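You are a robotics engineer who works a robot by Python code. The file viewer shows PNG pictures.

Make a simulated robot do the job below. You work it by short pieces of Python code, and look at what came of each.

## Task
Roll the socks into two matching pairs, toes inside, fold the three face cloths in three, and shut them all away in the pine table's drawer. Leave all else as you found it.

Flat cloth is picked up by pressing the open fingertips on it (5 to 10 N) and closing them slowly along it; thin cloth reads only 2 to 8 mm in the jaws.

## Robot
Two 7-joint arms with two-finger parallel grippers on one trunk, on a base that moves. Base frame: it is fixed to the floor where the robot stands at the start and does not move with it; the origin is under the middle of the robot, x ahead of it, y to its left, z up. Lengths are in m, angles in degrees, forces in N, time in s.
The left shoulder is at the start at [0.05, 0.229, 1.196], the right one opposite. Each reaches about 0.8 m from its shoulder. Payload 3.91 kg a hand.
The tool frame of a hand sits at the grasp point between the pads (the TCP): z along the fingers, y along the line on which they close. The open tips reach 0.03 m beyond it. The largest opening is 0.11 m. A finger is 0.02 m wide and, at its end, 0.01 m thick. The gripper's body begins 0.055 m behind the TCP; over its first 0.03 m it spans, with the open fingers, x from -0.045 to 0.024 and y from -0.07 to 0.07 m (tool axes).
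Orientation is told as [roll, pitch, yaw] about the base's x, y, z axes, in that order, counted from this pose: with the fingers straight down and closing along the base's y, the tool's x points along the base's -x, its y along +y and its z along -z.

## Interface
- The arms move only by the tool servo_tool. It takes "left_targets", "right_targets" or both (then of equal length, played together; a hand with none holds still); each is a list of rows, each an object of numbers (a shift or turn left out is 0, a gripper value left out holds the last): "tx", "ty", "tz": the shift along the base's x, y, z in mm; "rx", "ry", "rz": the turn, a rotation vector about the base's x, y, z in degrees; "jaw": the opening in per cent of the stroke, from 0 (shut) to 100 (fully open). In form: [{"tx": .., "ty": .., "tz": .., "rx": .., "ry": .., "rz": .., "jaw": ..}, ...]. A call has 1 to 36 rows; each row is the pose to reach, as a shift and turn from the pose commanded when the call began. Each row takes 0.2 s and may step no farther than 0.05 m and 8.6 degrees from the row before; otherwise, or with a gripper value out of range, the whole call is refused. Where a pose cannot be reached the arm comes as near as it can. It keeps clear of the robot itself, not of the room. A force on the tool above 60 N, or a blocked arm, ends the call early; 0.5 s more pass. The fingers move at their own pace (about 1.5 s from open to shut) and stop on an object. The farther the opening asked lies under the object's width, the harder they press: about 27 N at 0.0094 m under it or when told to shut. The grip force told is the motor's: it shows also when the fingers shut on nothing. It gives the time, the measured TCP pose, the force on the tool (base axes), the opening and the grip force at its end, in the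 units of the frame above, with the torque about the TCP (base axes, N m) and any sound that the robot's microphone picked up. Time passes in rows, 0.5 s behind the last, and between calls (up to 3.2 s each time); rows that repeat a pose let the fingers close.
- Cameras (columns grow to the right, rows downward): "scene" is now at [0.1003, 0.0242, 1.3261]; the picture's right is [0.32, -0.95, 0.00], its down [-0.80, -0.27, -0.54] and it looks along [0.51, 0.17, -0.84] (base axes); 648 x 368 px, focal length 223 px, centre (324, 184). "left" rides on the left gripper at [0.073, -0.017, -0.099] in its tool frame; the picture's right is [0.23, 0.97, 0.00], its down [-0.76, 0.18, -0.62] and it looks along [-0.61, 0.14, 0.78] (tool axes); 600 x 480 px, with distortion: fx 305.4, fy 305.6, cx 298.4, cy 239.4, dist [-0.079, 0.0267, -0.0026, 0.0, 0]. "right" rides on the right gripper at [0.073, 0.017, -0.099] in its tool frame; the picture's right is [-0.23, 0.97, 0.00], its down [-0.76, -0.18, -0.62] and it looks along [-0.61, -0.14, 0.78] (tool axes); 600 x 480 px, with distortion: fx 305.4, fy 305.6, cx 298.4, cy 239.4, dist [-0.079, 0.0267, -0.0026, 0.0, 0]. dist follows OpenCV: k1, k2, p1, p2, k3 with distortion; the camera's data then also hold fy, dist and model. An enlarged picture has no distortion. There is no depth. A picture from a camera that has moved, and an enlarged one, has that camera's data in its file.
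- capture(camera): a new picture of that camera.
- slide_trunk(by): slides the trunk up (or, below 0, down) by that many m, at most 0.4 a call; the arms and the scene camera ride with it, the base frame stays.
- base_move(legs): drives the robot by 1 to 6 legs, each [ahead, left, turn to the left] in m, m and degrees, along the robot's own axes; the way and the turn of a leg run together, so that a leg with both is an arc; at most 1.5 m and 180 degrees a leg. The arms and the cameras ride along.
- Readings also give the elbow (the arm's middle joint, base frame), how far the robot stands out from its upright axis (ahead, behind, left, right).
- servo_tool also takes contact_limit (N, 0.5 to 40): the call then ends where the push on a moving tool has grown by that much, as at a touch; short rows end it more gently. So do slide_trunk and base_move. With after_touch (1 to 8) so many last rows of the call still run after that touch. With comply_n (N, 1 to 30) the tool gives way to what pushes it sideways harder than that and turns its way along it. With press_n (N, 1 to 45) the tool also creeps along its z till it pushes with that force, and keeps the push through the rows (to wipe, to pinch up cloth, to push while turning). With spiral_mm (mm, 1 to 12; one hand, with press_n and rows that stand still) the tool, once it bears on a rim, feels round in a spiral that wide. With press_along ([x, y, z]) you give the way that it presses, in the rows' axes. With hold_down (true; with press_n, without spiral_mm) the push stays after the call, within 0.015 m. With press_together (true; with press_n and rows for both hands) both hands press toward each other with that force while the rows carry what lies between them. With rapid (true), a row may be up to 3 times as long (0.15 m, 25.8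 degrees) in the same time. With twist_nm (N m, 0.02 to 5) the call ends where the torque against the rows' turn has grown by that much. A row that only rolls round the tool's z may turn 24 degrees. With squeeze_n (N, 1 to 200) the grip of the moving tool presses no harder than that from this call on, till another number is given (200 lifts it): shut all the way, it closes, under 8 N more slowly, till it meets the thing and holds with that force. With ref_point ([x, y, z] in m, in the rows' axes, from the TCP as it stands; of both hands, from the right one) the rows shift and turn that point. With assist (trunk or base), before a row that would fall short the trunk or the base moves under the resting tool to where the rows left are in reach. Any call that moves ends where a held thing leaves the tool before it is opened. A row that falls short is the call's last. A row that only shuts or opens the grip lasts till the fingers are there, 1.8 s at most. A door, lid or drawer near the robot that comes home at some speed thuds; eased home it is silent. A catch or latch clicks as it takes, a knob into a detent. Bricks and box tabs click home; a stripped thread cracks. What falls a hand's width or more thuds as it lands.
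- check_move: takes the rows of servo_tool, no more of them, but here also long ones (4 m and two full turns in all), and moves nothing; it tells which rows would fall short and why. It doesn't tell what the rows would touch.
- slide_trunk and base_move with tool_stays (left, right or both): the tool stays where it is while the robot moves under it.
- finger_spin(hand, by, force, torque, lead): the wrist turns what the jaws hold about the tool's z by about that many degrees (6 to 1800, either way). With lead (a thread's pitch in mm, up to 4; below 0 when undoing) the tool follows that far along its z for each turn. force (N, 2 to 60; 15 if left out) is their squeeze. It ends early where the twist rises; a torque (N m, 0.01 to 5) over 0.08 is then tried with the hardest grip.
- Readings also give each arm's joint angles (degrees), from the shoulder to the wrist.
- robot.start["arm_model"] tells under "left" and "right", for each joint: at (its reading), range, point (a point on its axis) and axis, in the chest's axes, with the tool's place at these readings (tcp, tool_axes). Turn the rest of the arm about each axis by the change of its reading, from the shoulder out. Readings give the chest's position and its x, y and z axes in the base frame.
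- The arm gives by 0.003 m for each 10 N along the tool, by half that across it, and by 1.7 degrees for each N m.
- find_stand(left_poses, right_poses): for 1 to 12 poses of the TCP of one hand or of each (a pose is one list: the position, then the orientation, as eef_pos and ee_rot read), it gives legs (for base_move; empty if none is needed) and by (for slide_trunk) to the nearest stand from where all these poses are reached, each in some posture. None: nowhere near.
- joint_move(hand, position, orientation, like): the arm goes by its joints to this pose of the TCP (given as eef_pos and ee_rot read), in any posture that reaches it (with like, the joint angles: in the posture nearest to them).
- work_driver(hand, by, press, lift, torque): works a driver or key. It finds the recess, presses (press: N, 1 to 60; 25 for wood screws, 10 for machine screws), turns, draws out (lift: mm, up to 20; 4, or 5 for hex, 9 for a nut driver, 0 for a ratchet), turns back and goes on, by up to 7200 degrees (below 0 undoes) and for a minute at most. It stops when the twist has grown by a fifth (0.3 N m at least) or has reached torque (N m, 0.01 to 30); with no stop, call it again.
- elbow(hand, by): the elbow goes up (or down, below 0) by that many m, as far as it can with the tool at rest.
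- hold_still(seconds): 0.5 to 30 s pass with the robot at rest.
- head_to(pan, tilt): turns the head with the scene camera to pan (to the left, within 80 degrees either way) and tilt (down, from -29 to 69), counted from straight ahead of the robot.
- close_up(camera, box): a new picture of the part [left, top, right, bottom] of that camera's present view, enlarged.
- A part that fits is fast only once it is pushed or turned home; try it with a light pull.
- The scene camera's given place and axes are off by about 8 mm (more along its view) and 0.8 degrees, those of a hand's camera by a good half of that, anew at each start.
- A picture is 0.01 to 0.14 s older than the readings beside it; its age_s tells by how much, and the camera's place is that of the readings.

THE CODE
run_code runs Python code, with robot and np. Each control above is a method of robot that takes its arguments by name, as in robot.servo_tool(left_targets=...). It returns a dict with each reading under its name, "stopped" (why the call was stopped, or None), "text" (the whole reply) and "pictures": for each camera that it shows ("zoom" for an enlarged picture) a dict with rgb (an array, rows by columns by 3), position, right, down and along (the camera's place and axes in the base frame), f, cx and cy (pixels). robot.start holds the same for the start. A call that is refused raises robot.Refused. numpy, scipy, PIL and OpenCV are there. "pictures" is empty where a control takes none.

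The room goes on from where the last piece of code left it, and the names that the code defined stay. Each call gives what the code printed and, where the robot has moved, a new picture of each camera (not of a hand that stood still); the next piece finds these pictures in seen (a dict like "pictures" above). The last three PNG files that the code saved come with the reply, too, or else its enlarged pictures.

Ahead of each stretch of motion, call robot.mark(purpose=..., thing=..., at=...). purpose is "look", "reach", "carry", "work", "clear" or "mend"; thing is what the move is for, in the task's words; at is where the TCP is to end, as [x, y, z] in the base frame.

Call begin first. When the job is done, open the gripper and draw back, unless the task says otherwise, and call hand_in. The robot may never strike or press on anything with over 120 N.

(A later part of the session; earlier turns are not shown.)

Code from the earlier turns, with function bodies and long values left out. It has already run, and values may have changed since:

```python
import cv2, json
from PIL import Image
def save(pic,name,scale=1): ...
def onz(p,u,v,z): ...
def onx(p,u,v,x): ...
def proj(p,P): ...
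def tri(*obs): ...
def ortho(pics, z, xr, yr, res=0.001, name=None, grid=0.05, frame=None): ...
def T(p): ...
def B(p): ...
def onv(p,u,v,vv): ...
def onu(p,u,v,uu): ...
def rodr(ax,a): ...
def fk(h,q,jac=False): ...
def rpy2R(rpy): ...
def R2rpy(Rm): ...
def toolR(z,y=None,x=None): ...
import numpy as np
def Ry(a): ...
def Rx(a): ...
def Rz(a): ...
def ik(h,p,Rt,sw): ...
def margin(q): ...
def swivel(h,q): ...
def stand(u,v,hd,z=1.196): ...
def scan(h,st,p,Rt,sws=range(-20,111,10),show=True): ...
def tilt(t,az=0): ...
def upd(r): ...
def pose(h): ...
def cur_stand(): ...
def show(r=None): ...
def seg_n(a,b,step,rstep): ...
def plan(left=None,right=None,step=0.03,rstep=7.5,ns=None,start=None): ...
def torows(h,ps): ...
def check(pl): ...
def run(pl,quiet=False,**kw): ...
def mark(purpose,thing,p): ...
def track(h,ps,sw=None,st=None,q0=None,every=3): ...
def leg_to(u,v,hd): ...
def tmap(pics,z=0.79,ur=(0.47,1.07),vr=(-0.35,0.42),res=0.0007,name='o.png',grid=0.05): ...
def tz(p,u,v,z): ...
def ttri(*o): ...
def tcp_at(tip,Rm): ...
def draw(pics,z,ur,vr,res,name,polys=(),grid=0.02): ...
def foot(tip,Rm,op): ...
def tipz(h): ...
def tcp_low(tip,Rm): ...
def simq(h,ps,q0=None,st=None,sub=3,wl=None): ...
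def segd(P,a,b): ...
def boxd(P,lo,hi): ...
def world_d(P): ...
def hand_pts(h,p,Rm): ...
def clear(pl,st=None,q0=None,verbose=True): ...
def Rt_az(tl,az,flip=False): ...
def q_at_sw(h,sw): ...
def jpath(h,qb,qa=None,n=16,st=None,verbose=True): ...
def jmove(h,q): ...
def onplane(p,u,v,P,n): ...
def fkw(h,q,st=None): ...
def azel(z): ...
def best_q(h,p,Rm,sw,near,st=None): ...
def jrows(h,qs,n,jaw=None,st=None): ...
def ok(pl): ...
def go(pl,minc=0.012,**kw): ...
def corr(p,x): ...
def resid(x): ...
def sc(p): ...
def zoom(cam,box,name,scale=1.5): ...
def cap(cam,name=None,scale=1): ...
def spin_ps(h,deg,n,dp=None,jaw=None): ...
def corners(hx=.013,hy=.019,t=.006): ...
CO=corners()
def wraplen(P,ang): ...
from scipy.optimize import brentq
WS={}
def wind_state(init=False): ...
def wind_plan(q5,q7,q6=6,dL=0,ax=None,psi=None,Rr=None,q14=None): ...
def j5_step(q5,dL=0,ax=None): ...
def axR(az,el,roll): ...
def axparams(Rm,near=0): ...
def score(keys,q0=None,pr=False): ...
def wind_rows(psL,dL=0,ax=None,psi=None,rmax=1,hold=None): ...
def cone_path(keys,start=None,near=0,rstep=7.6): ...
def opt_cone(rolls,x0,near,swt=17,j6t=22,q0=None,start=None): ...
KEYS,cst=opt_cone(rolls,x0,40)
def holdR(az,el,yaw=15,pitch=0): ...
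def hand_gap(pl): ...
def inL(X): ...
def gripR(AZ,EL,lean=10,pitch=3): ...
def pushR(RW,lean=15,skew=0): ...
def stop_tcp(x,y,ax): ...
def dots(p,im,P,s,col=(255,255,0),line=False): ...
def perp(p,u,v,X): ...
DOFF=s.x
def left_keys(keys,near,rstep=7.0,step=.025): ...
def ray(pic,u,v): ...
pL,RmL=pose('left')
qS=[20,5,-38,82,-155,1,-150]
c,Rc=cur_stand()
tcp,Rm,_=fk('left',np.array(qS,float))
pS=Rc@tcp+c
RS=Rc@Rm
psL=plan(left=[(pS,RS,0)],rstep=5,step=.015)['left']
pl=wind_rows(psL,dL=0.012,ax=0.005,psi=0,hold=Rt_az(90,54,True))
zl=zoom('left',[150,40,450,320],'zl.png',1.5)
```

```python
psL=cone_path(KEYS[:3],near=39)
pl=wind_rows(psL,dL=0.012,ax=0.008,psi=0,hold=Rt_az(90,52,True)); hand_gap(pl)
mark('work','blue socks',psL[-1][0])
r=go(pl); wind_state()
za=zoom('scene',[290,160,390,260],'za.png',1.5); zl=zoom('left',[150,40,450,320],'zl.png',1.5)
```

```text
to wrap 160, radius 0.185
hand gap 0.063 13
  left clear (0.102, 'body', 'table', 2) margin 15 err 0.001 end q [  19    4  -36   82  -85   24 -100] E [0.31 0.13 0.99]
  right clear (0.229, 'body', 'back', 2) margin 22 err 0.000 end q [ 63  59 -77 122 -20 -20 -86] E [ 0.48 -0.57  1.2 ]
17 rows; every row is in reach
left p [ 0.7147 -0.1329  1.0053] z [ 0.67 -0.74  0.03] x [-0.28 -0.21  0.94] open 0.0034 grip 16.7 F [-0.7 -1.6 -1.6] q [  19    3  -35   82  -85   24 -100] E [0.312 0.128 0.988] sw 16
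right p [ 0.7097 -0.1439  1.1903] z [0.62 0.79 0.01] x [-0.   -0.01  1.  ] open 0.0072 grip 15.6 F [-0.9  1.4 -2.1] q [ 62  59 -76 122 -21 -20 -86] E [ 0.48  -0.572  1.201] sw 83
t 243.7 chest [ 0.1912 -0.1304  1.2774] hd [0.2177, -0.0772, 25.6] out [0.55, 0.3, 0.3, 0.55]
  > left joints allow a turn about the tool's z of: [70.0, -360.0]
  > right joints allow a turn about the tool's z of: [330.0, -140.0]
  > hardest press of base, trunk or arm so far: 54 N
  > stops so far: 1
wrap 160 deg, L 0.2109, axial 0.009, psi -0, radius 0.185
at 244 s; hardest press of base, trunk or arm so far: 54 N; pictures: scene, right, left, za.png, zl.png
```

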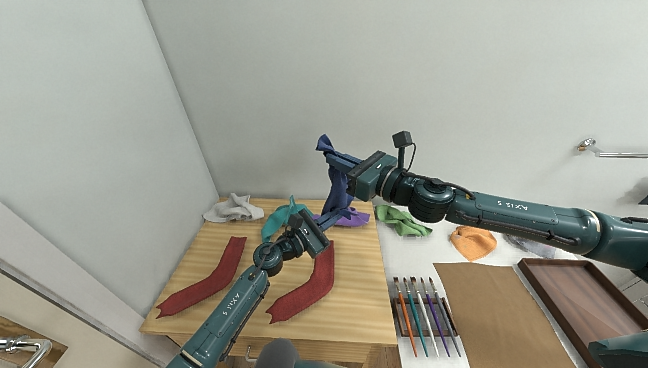

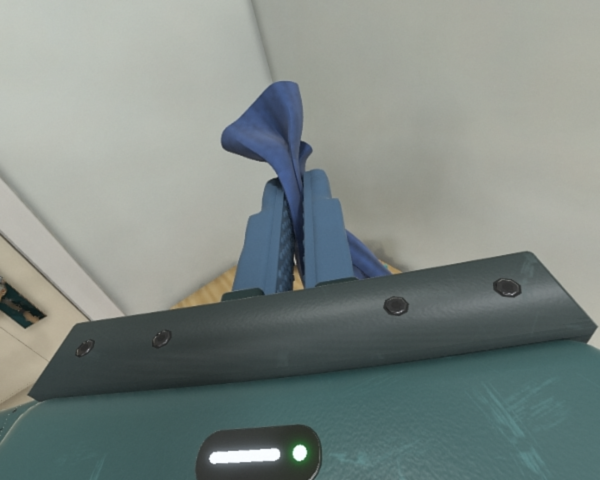

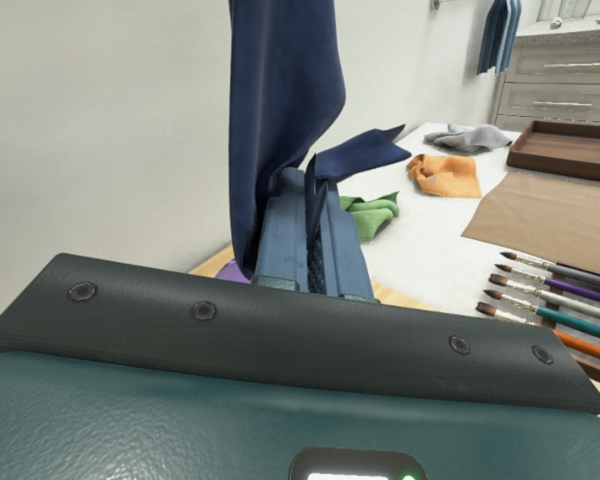

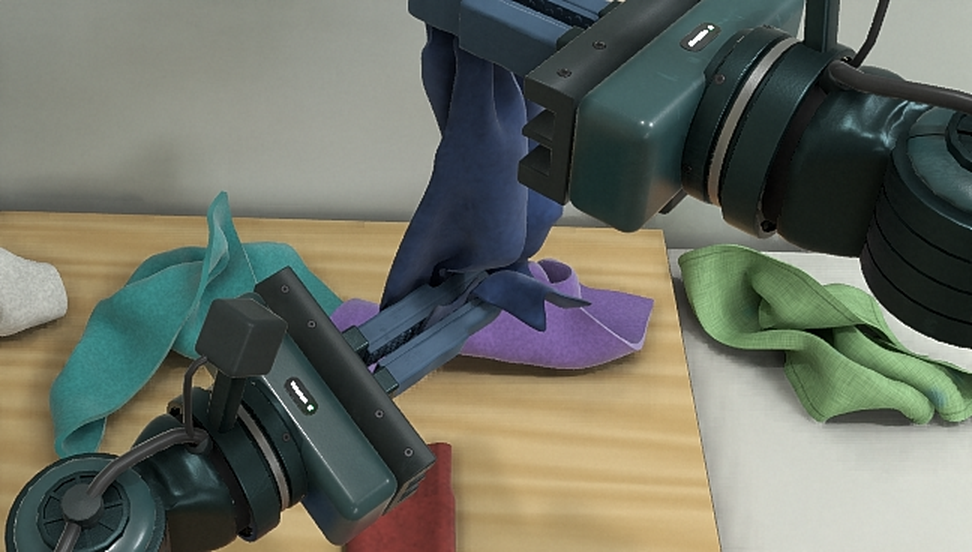

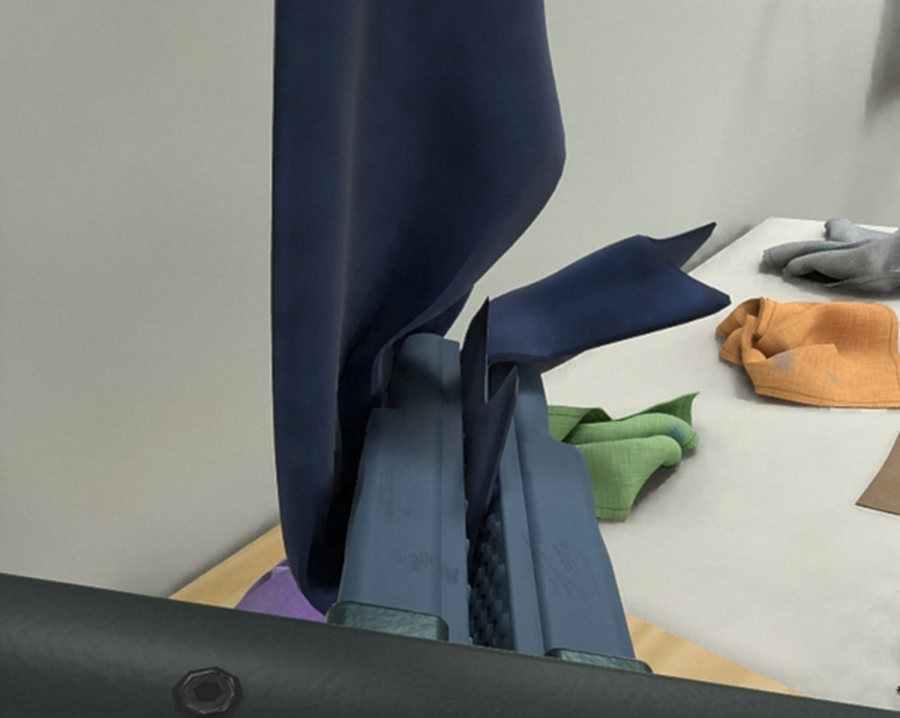

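```python
psL=cone_path(KEYS[3:5],near=160)
pl=wind_rows(psL,dL=0.002,ax=0.026,psi=0); hand_gap(pl)
mark('work','blue socks',psL[-1][0])
r=go(pl); wind_state()
za=zoom('scene',[290,160,390,260],'za.png',1.5); zl=zoom('left',[150,40,450,320],'zl.png',1.5)
```

```text
to wrap 280, radius 0.145
hand gap 0.05 14
  left clear (0.123, 'upper', 'lever', 7) margin 26 err 0.001 end q [ 20   4 -37  82 -57  21  -5] E [0.32 0.14 0.99]
  right clear (0.298, 'body', 'back', 4) margin 22 err 0.000 end q [ 62  57 -76 122 -22 -21 -86] E [ 0.48 -0.57  1.19]
16 rows; every row is in reach
left p [ 0.7156 -0.1267  1.0359] z [ 0.68 -0.71  0.2 ] x [ 0.74  0.65 -0.18] open 0.0036 grip 16.8 F [-0.9 -1.5 -0.6] q [ 19   4 -36  82 -58  22  -4] E [0.313 0.132 0.989] sw 17
right p [ 0.7057 -0.1342  1.1841] z [0.61 0.79 0.01] x [-0. -0.  1.] open 0.0072 grip 14.6 F [-0.7  1.8 -2. ] q [ 62  58 -76 122 -22 -21 -86] E [ 0.485 -0.565  1.194] sw 82
t 248.2 chest [ 0.191  -0.1307  1.2769] hd [0.2177, -0.0772, 25.6] out [0.54, 0.3, 0.3, 0.54]
  > left joints allow a turn about the tool's z of: [90.0, -270.0]
  > right joints allow a turn about the tool's z of: [310.0, -140.0]
  > hardest press of base, trunk or arm so far: 54 N
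  > stops so far: 1
wrap 281 deg, L 0.2138, axial 0.026, psi 0, radius 0.146
at 249 s; hardest press of base, trunk or arm so far: 54 N; pictures: scene, right, left, za.png, zl.png
```

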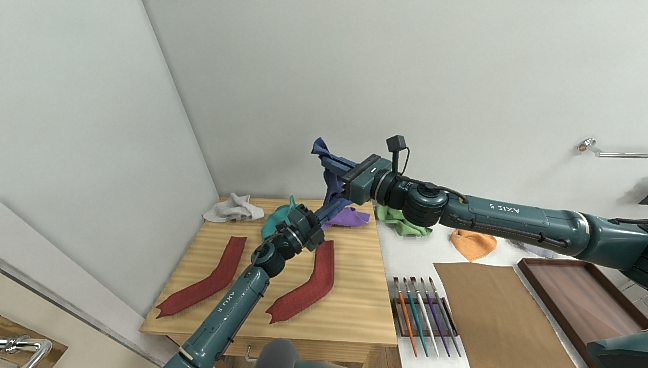

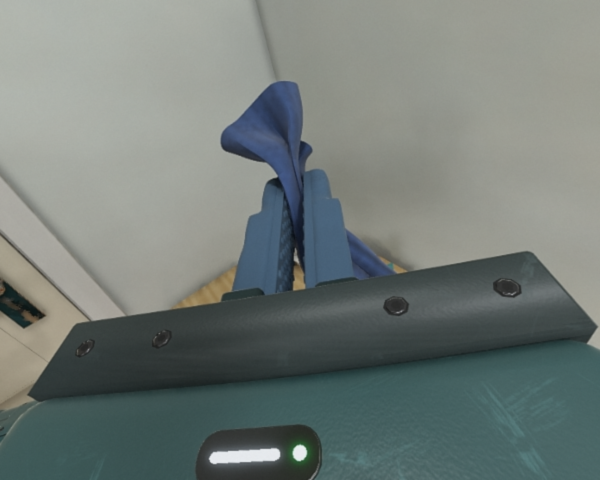

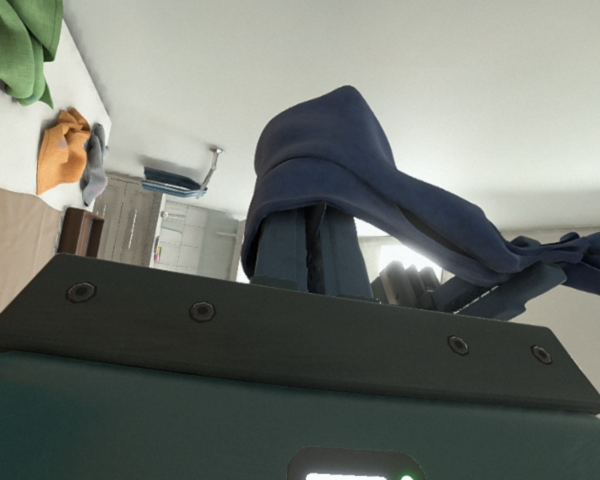

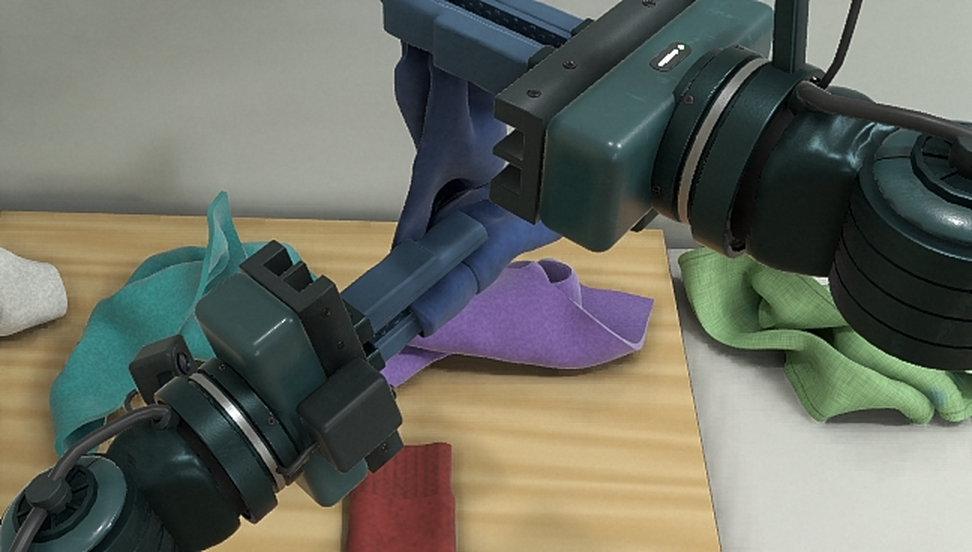

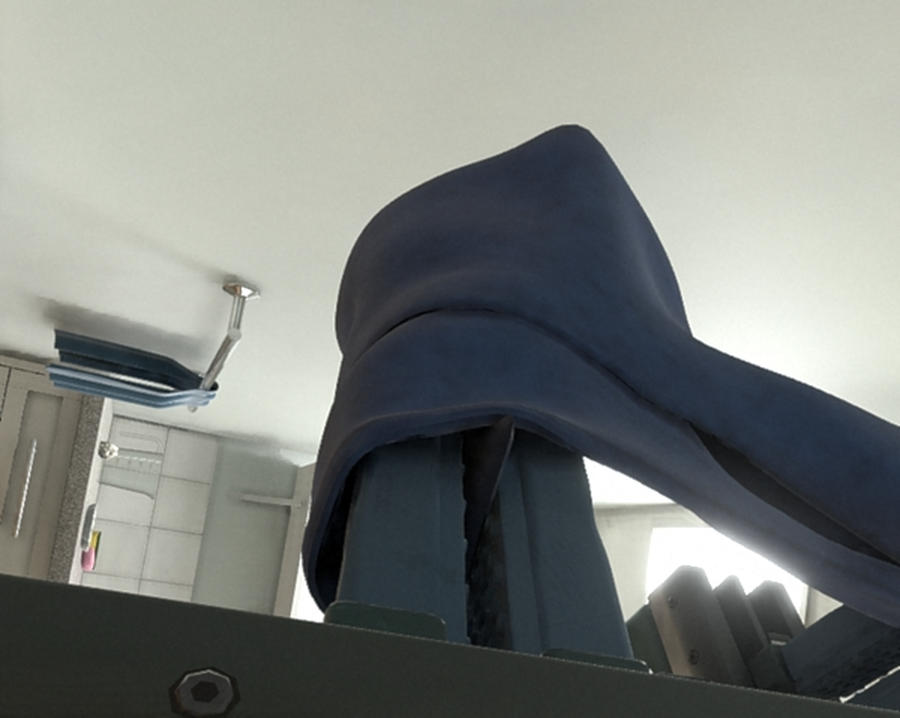

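```python
for a in (400,440,470,500,540):
    e=-np.array([np.cos(np.radians(a)),np.sin(np.radians(a))])
    try: print(a,round(brentq(lambda r:wraplen(e*r,np.radians(a))-WS['L'],.03,.4),3))
    except Exception as ex: print(a,'none')
psL=cone_path(KEYS[5:7],near=280)
pl=wind_rows(psL,dL=0.0,ax=0.022,psi=0,hold=holdR(-35,18,10)); hand_gap(pl); clear(pl);
```

```text
400 0.1
440 0.086
470 0.071
500 0.053
540 none
to wrap 400, radius 0.100
hand gap 0.021 12
  left clear (0.126, 'cam', 'table', 7) margin 27 err 0.001 end q [ 19   4 -36  82 -10  22  67] E [0.31 0.13 0.99]
  right clear (0.277, 'body', 'back', 15) margin 22 err 0.000 end q [ 73  51 -87 114 -23  -9 -98] E [ 0.52 -0.54  1.22]
at 249 s; hardest press of base, trunk or arm so far: 54 N; pictures: none, as the robot has not moved
```

```python
for hd in (holdR(-35,18,20),holdR(-35,22,22),holdR(-35,25,28)):
    pl=wind_rows(psL,dL=0.0,ax=0.022,psi=0,hold=hd); hand_gap(pl); clear({'right':pl['right']})
```

```text
to wrap 400, radius 0.100
hand gap 0.03 11
  right clear (0.262, 'body', 'back', 15) margin 22 err 0.000 end q [ 76  51 -87 108 -24   7 -95] E [ 0.52 -0.54  1.23]
to wrap 400, radius 0.100
hand gap 0.031 11
  right clear (0.259, 'body', 'back', 15) margin 22 err 0.000 end q [ 80  51 -90 107 -24   9 -96] E [ 0.52 -0.54  1.24]
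to wrap 400, radius 0.100
hand gap 0.038 11
  right clear (0.251, 'body', 'back', 15) margin 22 err 0.000 end q [ 84  50 -92 104 -25  17 -96] E [ 0.53 -0.53  1.25]
at 249 s; hardest press of base, trunk or arm so far: 54 N; pictures: none, as the robot has not moved
```

```python
pl=wind_rows(psL,dL=0.0,ax=0.022,psi=0,hold=holdR(-35,22,22))
mark('work','blue socks',psL[-1][0])
r=go(pl); wind_state()
za=zoom('scene',[280,150,380,250],'za.png',1.5); zl=zoom('left',[150,20,450,320],'zl.png',1.5)
```

```text
to wrap 400, radius 0.100
  left clear (0.126, 'cam', 'table', 7) margin 27 err 0.001 end q [ 19   4 -36  82 -10  22  67] E [0.31 0.13 0.99]
  right clear (0.259, 'body', 'back', 15) margin 22 err 0.000 end q [ 80  51 -90 107 -24   9 -96] E [ 0.52 -0.54  1.24]
16 rows; every row is in reach
left p [ 0.7286 -0.0903  1.0795] z [ 0.74 -0.51  0.43] x [-0.09 -0.72 -0.69] open 0.0034 grip 16.7 F [-1.2 -1.6 -1.4] q [ 19   3 -35  82 -11  22  67] E [0.312 0.128 0.988] sw 16
right p [ 0.7074 -0.088   1.1804] z [ 0.25  0.96 -0.14] x [-0.3   0.22  0.93] open 0.007 grip 15.2 F [-0.8  1.5 -1.5] q [ 80  51 -90 107 -24   9 -96] E [ 0.525 -0.536  1.241] sw 90
t 252.1 chest [ 0.1911 -0.1305  1.2767] hd [0.2177, -0.0772, 25.6] out [0.57, 0.3, 0.3, 0.52]
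  > left joints allow a turn about the tool's z of: [70.0, -150.0]
  > right joints allow a turn about the tool's z of: [350.0, -120.0]
  > hardest press of base, trunk or arm so far: 54 N
  > stops so far: 1
wrap 399 deg, L 0.2130, axial 0.022, psi -1, radius 0.099
at 252 s; hardest press of base, trunk or arm so far: 54 N; pictures: scene, right, left, za.png, zl.png
```

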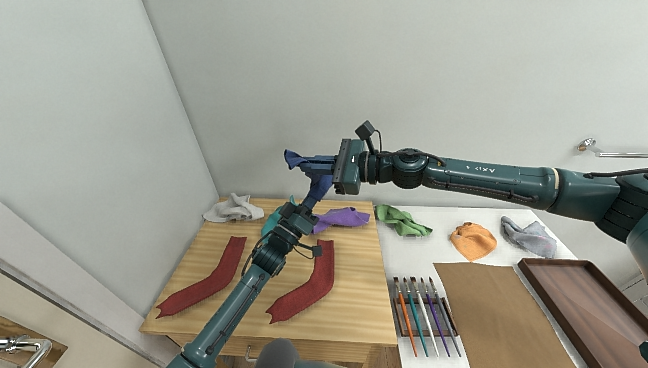

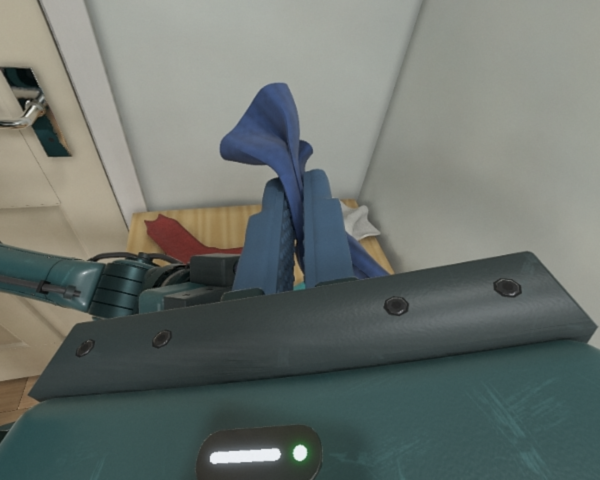

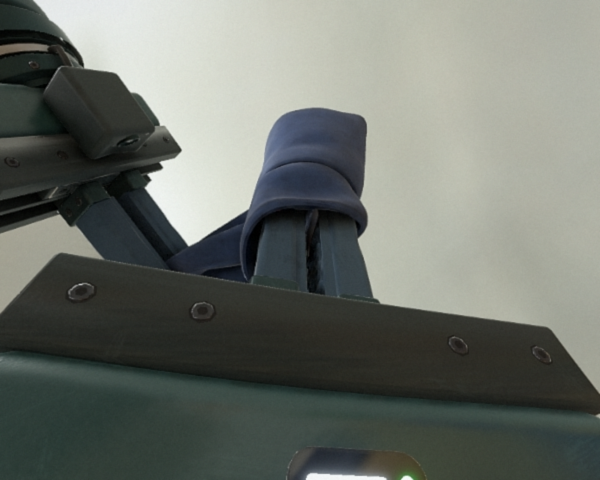

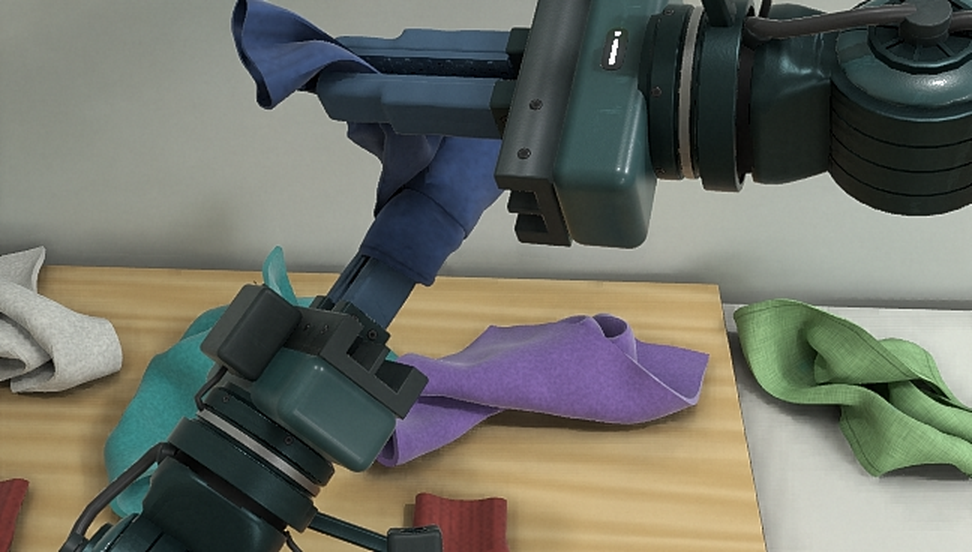

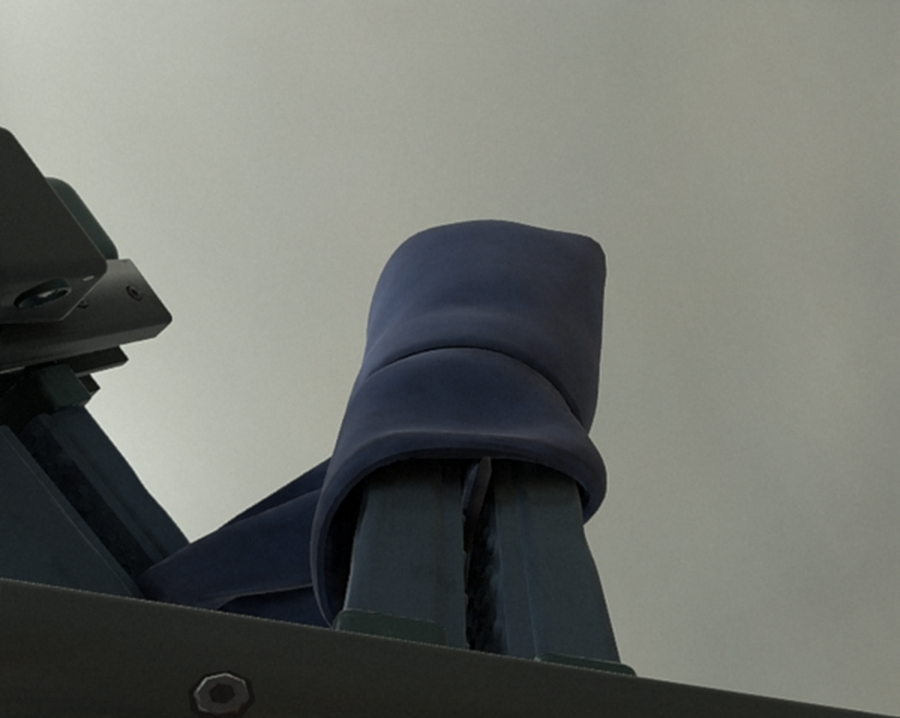

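```python
psL=cone_path([(-28,24,440)],near=400,rstep=3.5)
for psi,dL in ((62,0.006),(70,0.008)):
    pl=wind_rows(psL,dL=dL,ax=0.028,psi=psi,hold=holdR(-28,22,24)); hand_gap(pl); clear(pl)
    pLe,RLe,_=psL[-1]; pRe,RRe,_=pl['right'][-1]; print(np.round(RLe.T@(pRe+0.03*RRe[:,2]-pLe),3), np.round(RLe.T@RRe[:,2],2))
```

```text
to wrap 502, radius 0.058
hand gap 0.041 0
  left clear (0.131, 'upper', 'lever', 6) margin 26 err 0.000 end q [ 19   3 -36  82   5  19  89] E [0.31 0.13 0.99]
  right clear (0.226, 'body', 'back', 11) margin 36 err 0.000 end q [  65   52  -79   92  -19   34 -112] E [ 0.51 -0.54  1.19]
[ 0.029 -0.033  0.021] [-0.9   0.14 -0.41]
to wrap 510, radius 0.056
hand gap 0.042 0
  left clear (0.131, 'upper', 'lever', 6) margin 26 err 0.000 end q [ 19   3 -36  82   5  19  89] E [0.31 0.13 0.99]
  right clear (0.224, 'body', 'back', 11) margin 36 err 0.000 end q [  63   51  -78   91  -19   34 -113] E [ 0.51 -0.54  1.19]
[ 0.032 -0.025  0.021] [-0.9   0.14 -0.41]
at 252 s; hardest press of base, trunk or arm so far: 54 N; pictures: none, as the robot has not moved
```

```python
pl=wind_rows(psL,dL=0.007,ax=0.028,psi=64,hold=holdR(-28,22,24))
mark('work','blue socks',psL[-1][0])
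r=go(pl); wind_state()
za=zoom('scene',[280,150,380,250],'za.png',1.5); zl=zoom('left',[100,20,450,320],'zl.png',1.5)
```

```text
to wrap 504, radius 0.058
  left clear (0.131, 'upper', 'lever', 6) margin 26 err 0.000 end q [ 19   3 -36  82   5  19  89] E [0.31 0.13 0.99]
  right clear (0.226, 'body', 'back', 11) margin 36 err 0.000 end q [  64   52  -79   92  -19   34 -112] E [ 0.51 -0.54  1.19]
12 rows; every row is in reach
left p [ 0.7406 -0.076   1.0707] z [ 0.81 -0.44  0.4 ] x [-0.41 -0.9  -0.16] open 0.0034 grip 16.7 F [-2.  -6.6 -5. ] q [ 19   4 -37  82   6  19  89] E [0.313 0.132 0.989] sw 17
right p [ 0.7281 -0.1376  1.1136] z [ 0.09  0.99 -0.14] x [-0.33  0.16  0.93] open 0.0072 grip 15.2 F [0.2 6.1 2.2] q [  63   51  -77   92  -20   34 -112] E [ 0.506 -0.54   1.187] sw 84
t 255.2 chest [ 0.1913 -0.1304  1.2767] hd [0.2177, -0.0772, 25.6] out [0.58, 0.3, 0.3, 0.52]
  > left joints allow a turn about the tool's z of: [90.0, -120.0]
  > right joints allow a turn about the tool's z of: [330.0, -90.0]
  > hardest press of base, trunk or arm so far: 54 N
  > stops so far: 1
wrap 496 deg, L 0.2171, axial 0.029, psi 57, radius 0.059
at 256 s; hardest press of base, trunk or arm so far: 54 N; pictures: scene, right, left, za.png, zl.png
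```

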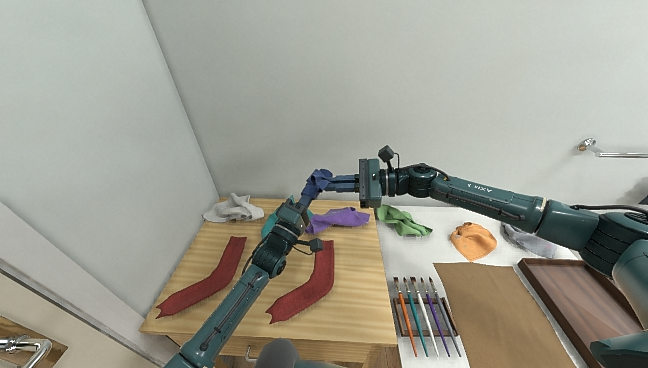

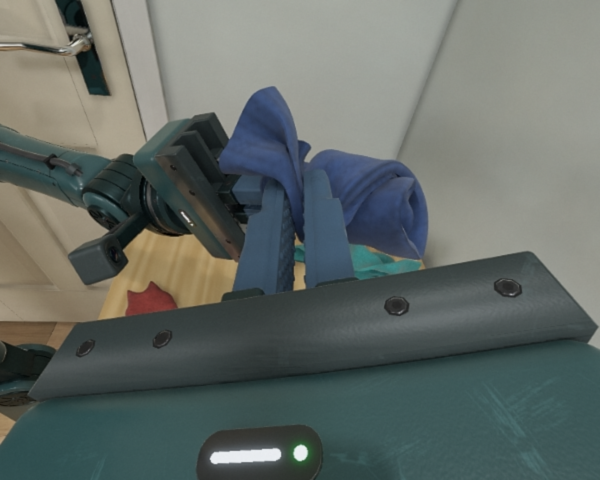

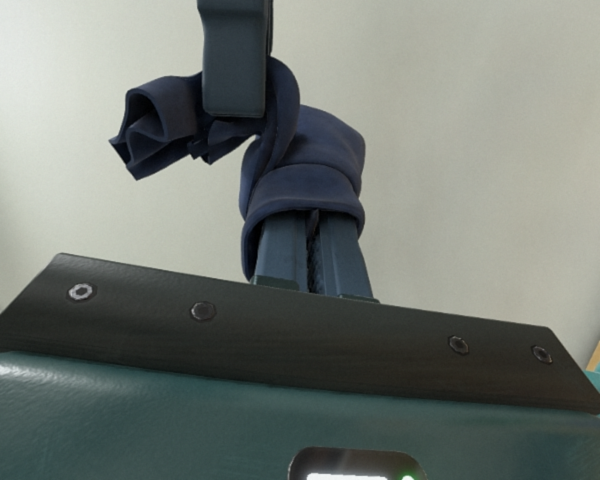

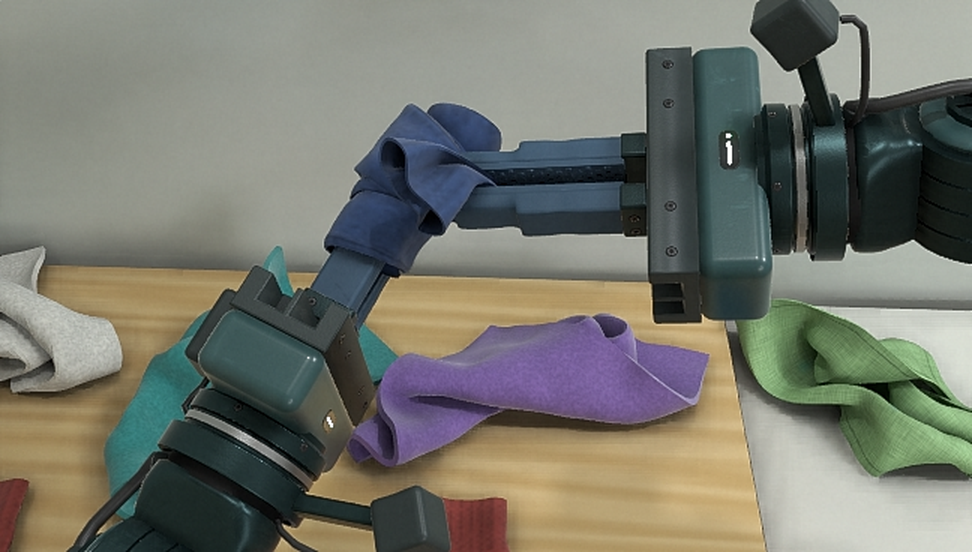

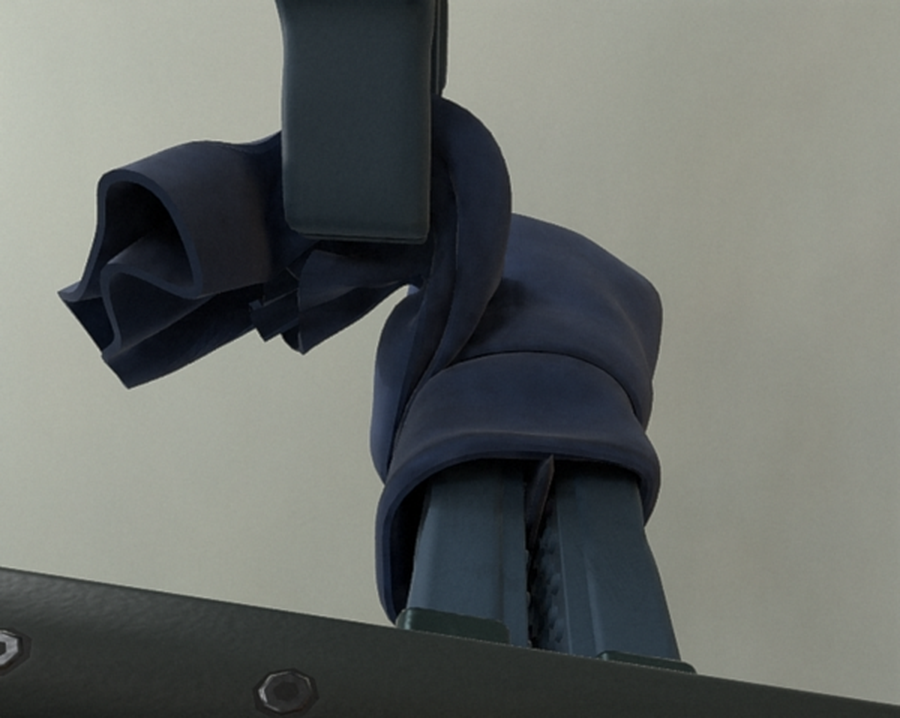

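```python
pR,RmR=pose('right'); pL,RmL=pose('left'); a=RmL[:,2]
b=np.cross([0,0,1.],a); b/=np.linalg.norm(b)   # far side
p1=pR-0.002*b; p2=pR-0.035*b+[0,0,-0.004]; p3=pR-0.065*b+[0,0,-0.004]+0.01*a
pl=plan(right=[(p1,RmR,11),(p2,RmR,13),(p3,RmR,45)],ns=[3,5,4])
mark('clear','blue socks',p3)
r=go(pl)
za=zoom('scene',[280,150,380,250],'za.png',1.5); zl=zoom('left',[100,20,450,320],'zl.png',1.5)
```

```text
right clear (0.226, 'body', 'back', 0) margin 46 err 0.000 end q [  59   62  -74   98  -17   39 -116] E [ 0.47 -0.58  1.2 ]
12 rows; every row is in reach
left p [ 0.7403 -0.0737  1.0743] z [ 0.81 -0.43  0.4 ] x [-0.4  -0.9  -0.16] open 0.0034 grip 15.7 F [-0.9 -1.8 -1.6] q [ 19   4 -36  82   6  19  89] E [0.313 0.132 0.989] sw 17
right p [ 0.7053 -0.2016  1.1115] z [ 0.1   0.98 -0.16] x [-0.33  0.18  0.92] open 0.0495 grip 0.0 F [-0.7  1.7 -0.8] q [  58   62  -74   98  -18   38 -115] E [ 0.465 -0.584  1.197] sw 87
t 259.6 chest [ 0.1911 -0.1307  1.2767] hd [0.2177, -0.0772, 25.6] out [0.58, 0.3, 0.3, 0.56]
  > right joints allow a turn about the tool's z of: [330.0, -90.0]
  > hardest press of base, trunk or arm so far: 54 N
  > stops so far: 1
at 260 s; hardest press of base, trunk or arm so far: 54 N; pictures: scene, right, left, za.png, zl.png
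```

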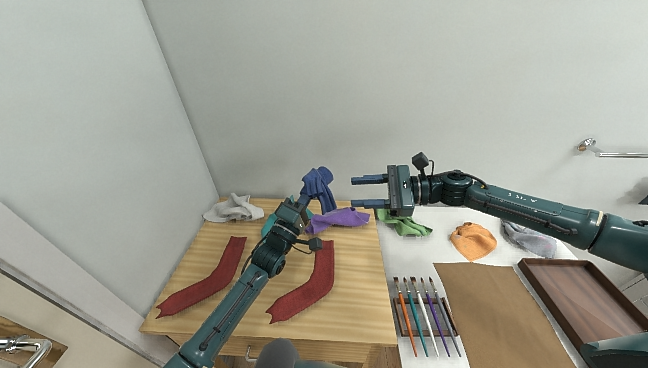

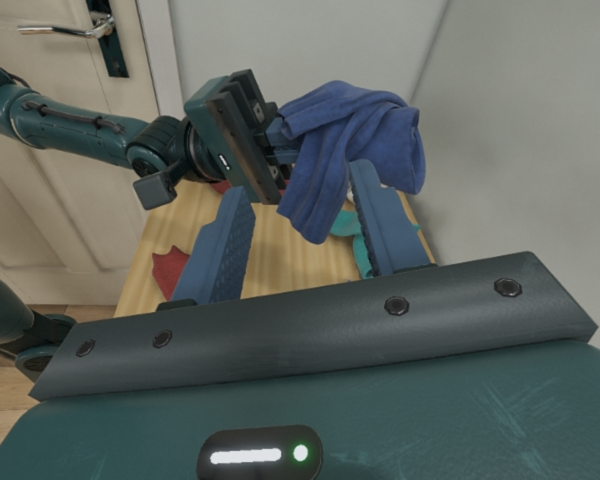

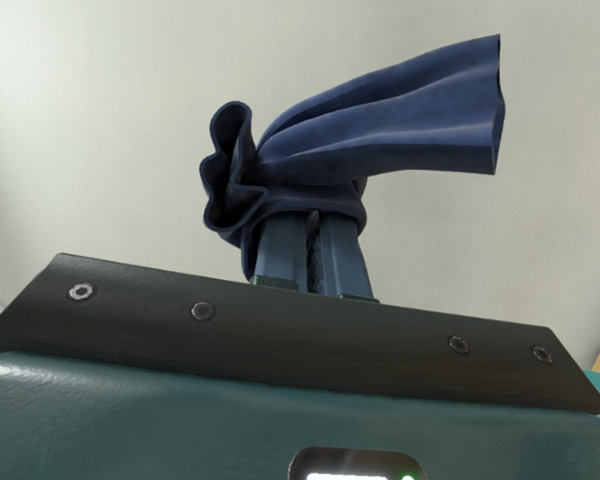

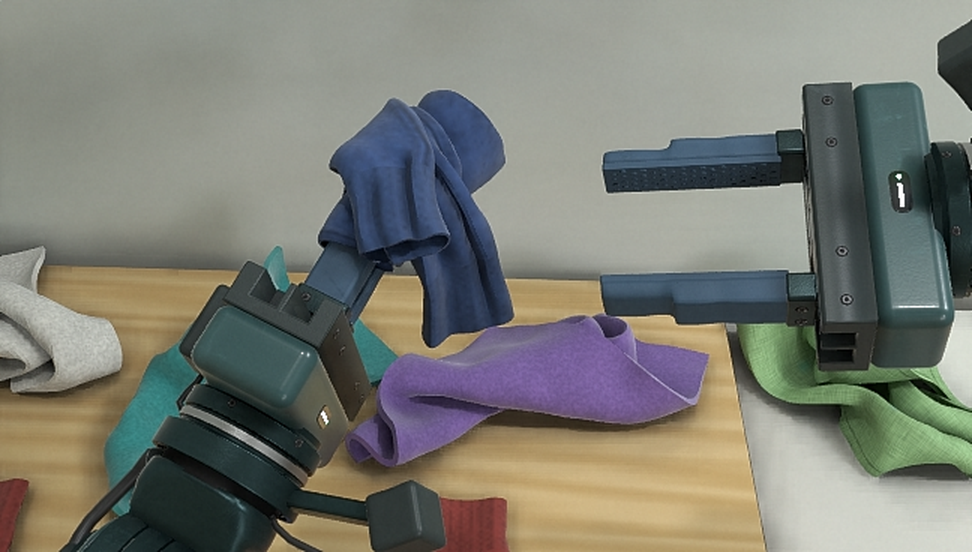

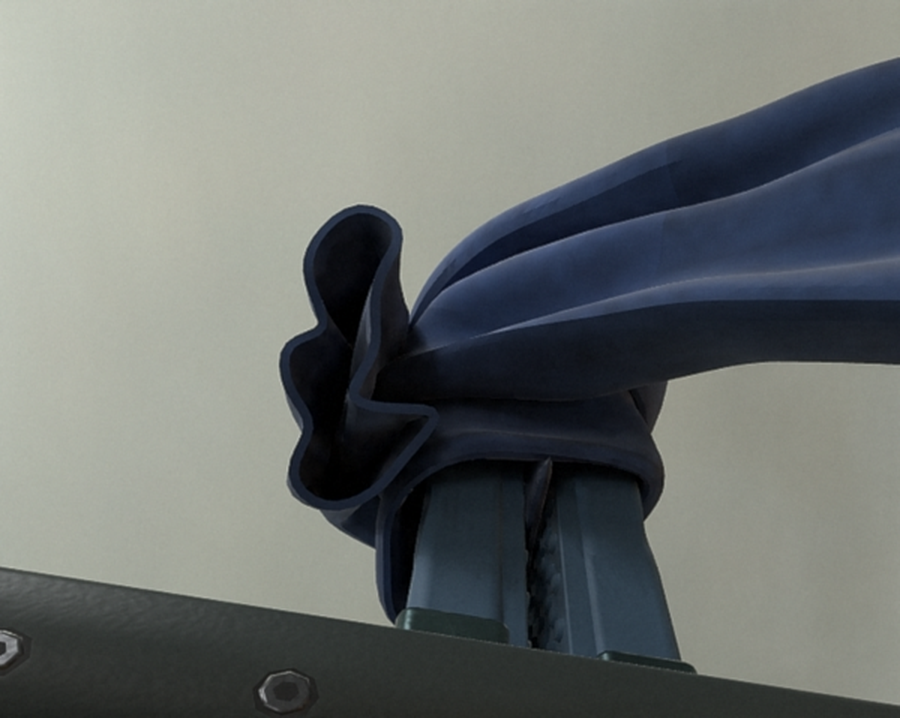

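```python
zr=zoom('right',[230,50,460,260],'zr.png',1.7)
pL,RmL=pose('left')
im=np.array(Image.open('zr.png'))
for z in (-0.03,0,0.03,0.045,0.06,0.09):
    P=np.array([pL+RmL@np.array([.025*np.cos(t),.025*np.sin(t),z]) for t in np.linspace(0,2*np.pi,24)])
    uv=np.array([proj(zr,B(p))[0] for p in P])*1.7; cv2.polylines(im,[uv.round().astype(np.int32)],True,(255,255,0),1,cv2.LINE_AA)
Image.fromarray(im).save('zr2.png')
```

```text
at 262 s; hardest press of base, trunk or arm so far: 54 N; pictures: zr.png, zr2.png
```

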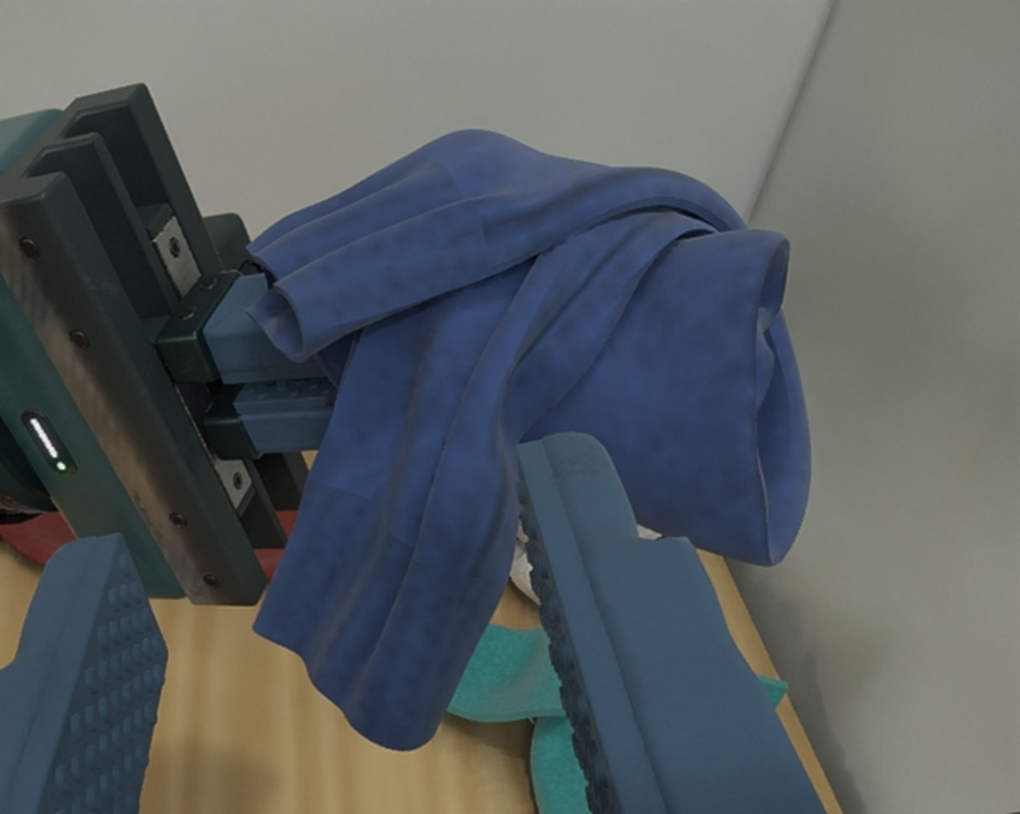

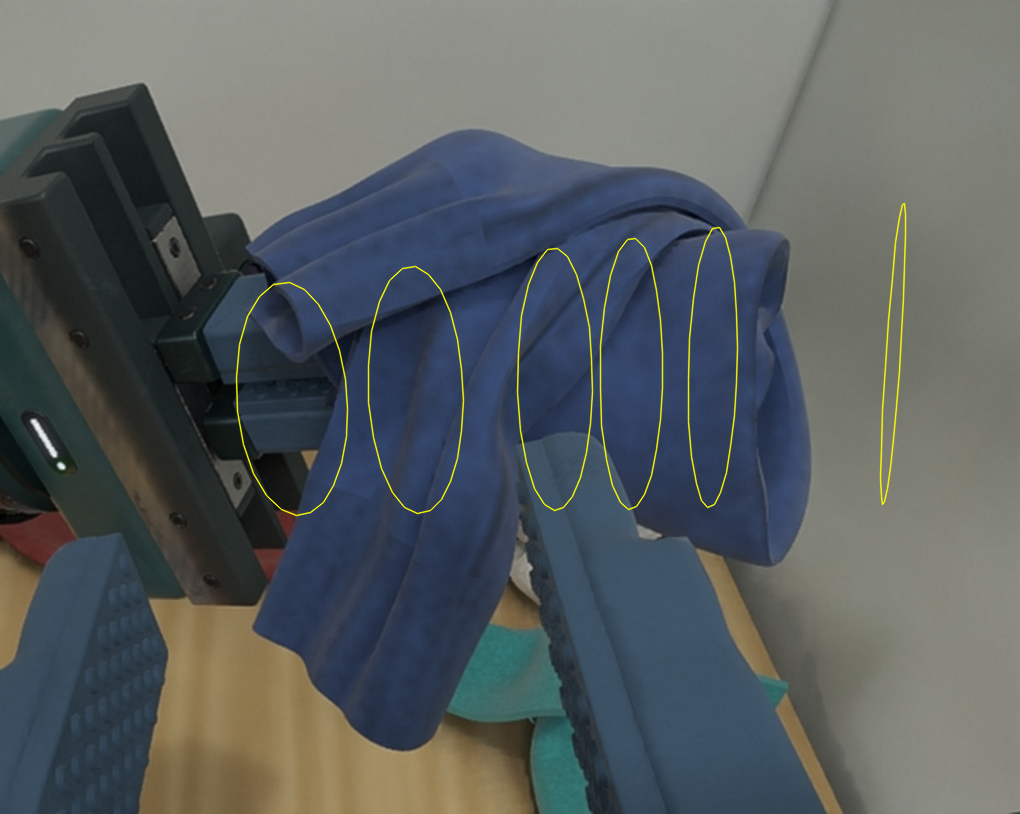

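```python
pW=np.array((0.70,-0.075,0.955)); AZ,EL=-27,2
psL=left_keys([(pW,AZ,EL,440)],440,rstep=3,step=.012)
Rg,a,up,b=gripR(AZ,EL); print(np.round(Rg,2),DOFF)
pg=pW+0.048*a+0.010*up-DOFF; phv=pg-0.065*Rg[:,2]
n=len(psL); print(n)
for mid in (None,):
    plR=plan(right=[(phv,Rg,77)],ns=[n])['right']; print(len(plR))
    psL2=psL+[psL[-1]]*(len(plR)-n)
    pl={'left':psL2,'right':plR}; w,res=clear(pl); hand_gap(pl)
    print([np.round(o[0]).astype(int).tolist() for o in res['right'][::4]],swivel('right',res['right'][-1][0]))
    print(np.round([p[0] for p in plR[::3]],3),np.round([p[0] for p in psL2[::3]],3))
```

```text
[[ 0.89 -0.45 -0.1 ]
 [-0.44 -0.89  0.11]
 [-0.14 -0.05 -0.99]] [-0.0041 -0.0098 -0.0056]
11
20
  left clear (0.078, 'body', 'table', 19) margin 27 err 0.000 end q [  9   7 -38  86   4   3  87] E [0.26 0.14 0.97]
  right clear (0.181, 'cam', 'back', 19) margin 2 err 0.001 end q [ 104    7 -131   61  133  -64 -107] E [ 0.58 -0.32  1.34]
hand gap 0.087 9
[[61, 63, -77, 101, -20, 31, -107], [96, 59, -118, 110, -31, 4, -63], [120, 36, -145, 111, 16, -10, -64], [121, 22, -144, 101, 93, -20, -106], [112, 15, -134, 82, 120, -45, -110]] 130.81331557883522
[[ 0.708 -0.196  1.108]
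 [ 0.715 -0.18   1.097]
 [ 0.722 -0.164  1.085]
 [ 0.729 -0.148  1.074]
 [ 0.736 -0.132  1.063]
 [ 0.744 -0.115  1.052]
 [ 0.751 -0.099  1.04 ]] [[ 0.737 -0.074  1.063]
 [ 0.726 -0.074  1.031]
 [ 0.715 -0.075  0.998]
 [ 0.704 -0.075  0.966]
 [ 0.7   -0.075  0.955]
 [ 0.7   -0.075  0.955]
 [ 0.7   -0.075  0.955]]
at 262 s; hardest press of base, trunk or arm so far: 54 N; pictures: none, as the robot has not moved
```

```python
st=cur_stand()
print('hover'); scan('right',st,phv,Rg,range(30,111,20))
print('grip'); scan('right',st,pg,Rg,range(30,111,20))
def setR(AZ,tl,lean=0):
    Rq,a,up,b=gripR(AZ,0,lean,tl); return Rq
for AZs in (-27,-60,-85):
    print('set',AZs); scan('right',st,(0.70,-0.235,0.835),setR(AZs,40),range(30,111,40))
```

```text
hover
   30 [  59    1  -35   61   41 -111 -109] m4 E [ 0.55 -0.3   1.13]
   30 [  59    1  -35   61 -139  111   71] m4 E [ 0.55 -0.3   1.13]
   50 [  66    8  -53   61   61 -103 -102] m12 E [ 0.57 -0.33  1.16]
   50 [  66    8  -53   61 -119  103   78] m12 E [ 0.57 -0.33  1.16]
   70 [ 75  13 -72  61  78 -94 -98] m21 E [ 0.58 -0.35  1.2 ]
   70 [  75   13  -72   61 -102   94   82] m21 E [ 0.58 -0.35  1.2 ]
   90 [ 85  15 -91  61  96 -83 -98] m32 E [ 0.59 -0.35  1.25]
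   90 [ 85  15 -91  61 -84  83  82] m32 E [ 0.59 -0.35  1.25]
   110 [  95   13 -111   61  113  -73 -100] m36 E [ 0.59 -0.34  1.3 ]
   110 [  95   13 -111   61  -67   73   80] m36 E [ 0.59 -0.34  1.3 ]
grip
   30 [  54    1  -37   58   39 -103 -110] m12 E [ 0.54 -0.29  1.11]
   30 [  54    1  -37   58 -141  103   70] m12 E [ 0.54 -0.29  1.11]
   50 [  61    7  -55   58   58  -96 -104] m19 E [ 0.56 -0.32  1.14]
   50 [  61    7  -55   58 -122   96   76] m19 E [ 0.56 -0.32  1.14]
   70 [  69   11  -74   58   75  -87 -100] m28 E [ 0.57 -0.34  1.17]
   70 [  69   11  -74   58 -105   87   80] m28 E [ 0.57 -0.34  1.17]
   90 [ 79  12 -93  58  92 -78 -99] m35 E [ 0.59 -0.34  1.22]
   90 [ 79  12 -93  58 -88  78  81] m35 E [ 0.59 -0.34  1.22]
   110 [  88   10 -113   58  111  -68 -101] m33 E [ 0.59 -0.33  1.26]
   110 [  88   10 -113   58  -69   68   79] m33 E [ 0.59 -0.33  1.26]
set -27
   30 [   9   22  -13   87   52  -62 -139] m33 E [ 0.36 -0.44  0.99]
   30 [   9   22  -13   87 -128   62   41] m36 E [ 0.36 -0.44  0.99]
   70 [  26   44  -53   87   69  -38 -121] m51 E [ 0.43 -0.53  1.07]
   70 [  26   44  -53   87 -111   38   59] m53 E [ 0.43 -0.53  1.07]
   110 [  65   48 -111   87   85  -11 -106] m36 E [ 0.51 -0.53  1.18]
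   110 [  65   48 -111   87  -95   11   74] m36 E [ 0.51 -0.53  1.18]
set -60
   30 [  3  22 -21  97  20 -52 -88] m45 E [ 0.33 -0.45  0.99]
   30 [   3   22  -21   97 -160   52   92] m4 E [ 0.33 -0.45  0.99]
   70 [ 26  44 -61  97  19 -42 -49] m47 E [ 0.43 -0.53  1.07]
   70 [  26   44  -61   97 -161   42  131] m3 E [ 0.43 -0.53  1.07]
   110 [  67   44 -118   97    7  -34    0] m29 E [ 0.52 -0.51  1.18]
set -85
   30 [  7  21 -31  97  -4 -61 -47] m44 E [ 0.35 -0.44  0.99]
   70 [ 33  40 -72  97   5 -61 -13] m47 E [ 0.45 -0.5   1.07]
   110 [  70   36 -123   97   12  -56   23] m24 E [ 0.55 -0.47  1.18]
at 262 s; hardest press of base, trunk or arm so far: 54 N; pictures: none, as the robot has not moved
```

```python
qH=best_q('right',phv,Rg,78,[78,14,-80,61,86,-89,-98]); print(np.round(qH)); jpath('right',qH)
pR,RmR=pose('right')
pl={'left':psL,'right':plan(right=[(pR,RmR,77)],ns=[len(psL)])['right']}
mark('carry','blue socks',pW)
r=go(pl)
```

```text
[ 79.  14. -80.  61.  85. -89. -98.]
   [ 0.71 -0.2   1.11] z [ 0.1   0.98 -0.16] x [-0.33  0.18  0.93]
   [ 0.82 -0.18  1.14] z [ 0.51  0.86 -0.05] x [0.   0.05 1.  ]
   [ 0.89 -0.17  1.12] z [ 0.76  0.61 -0.21] x [ 0.37 -0.14  0.92]
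   [ 0.9  -0.16  1.07] z [ 0.72  0.39 -0.57] x [ 0.69 -0.33  0.65]
   [ 0.85 -0.13  1.03] z [ 0.39  0.25 -0.88] x [ 0.86 -0.43  0.26]
   [ 0.75 -0.09  1.04] z [-0.1   0.11 -0.99] x [ 0.89 -0.44 -0.14]
right clear (0.072, 'tips', 'back', 7)
  left clear (0.078, 'body', 'table', 10) margin 27 err 0.000 end q [  9   7 -38  86   4   3  87] E [0.26 0.14 0.97]
  right clear (0.25, 'body', 'back', 10) margin 46 err 0.000 end q [  59   62  -74   98  -18   38 -115] E [ 0.46 -0.58  1.2 ]
11 rows; every row is in reach
left p [ 0.7    -0.075   0.9546] z [ 0.89 -0.45  0.04] x [-0.44 -0.88 -0.18] open 0.0034 grip 16.7 F [-0.7 -1.7 -1.8] q [  9   7 -38  85   6   4  86] E [0.261 0.141 0.974] sw 16
right p [ 0.7055 -0.2013  1.1113] z [ 0.1   0.98 -0.16] x [-0.33  0.18  0.93] open 0.0844 grip 0.1 F [-0.7  1.9 -1. ] q [  58   62  -74   98  -18   38 -115] E [ 0.465 -0.584  1.197] sw 87
t 265.0 chest [ 0.1911 -0.1305  1.2767] hd [0.2177, -0.0772, 25.6] out [0.56, 0.3, 0.32, 0.56]
  > left joints allow a turn about the tool's z of: [170.0, -150.0]
  > right joints allow a turn about the tool's z of: [330.0, -90.0]
  > hardest press of base, trunk or arm so far: 54 N
  > stops so far: 1
at 265 s; hardest press of base, trunk or arm so far: 54 N; pictures: scene, right, left
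```

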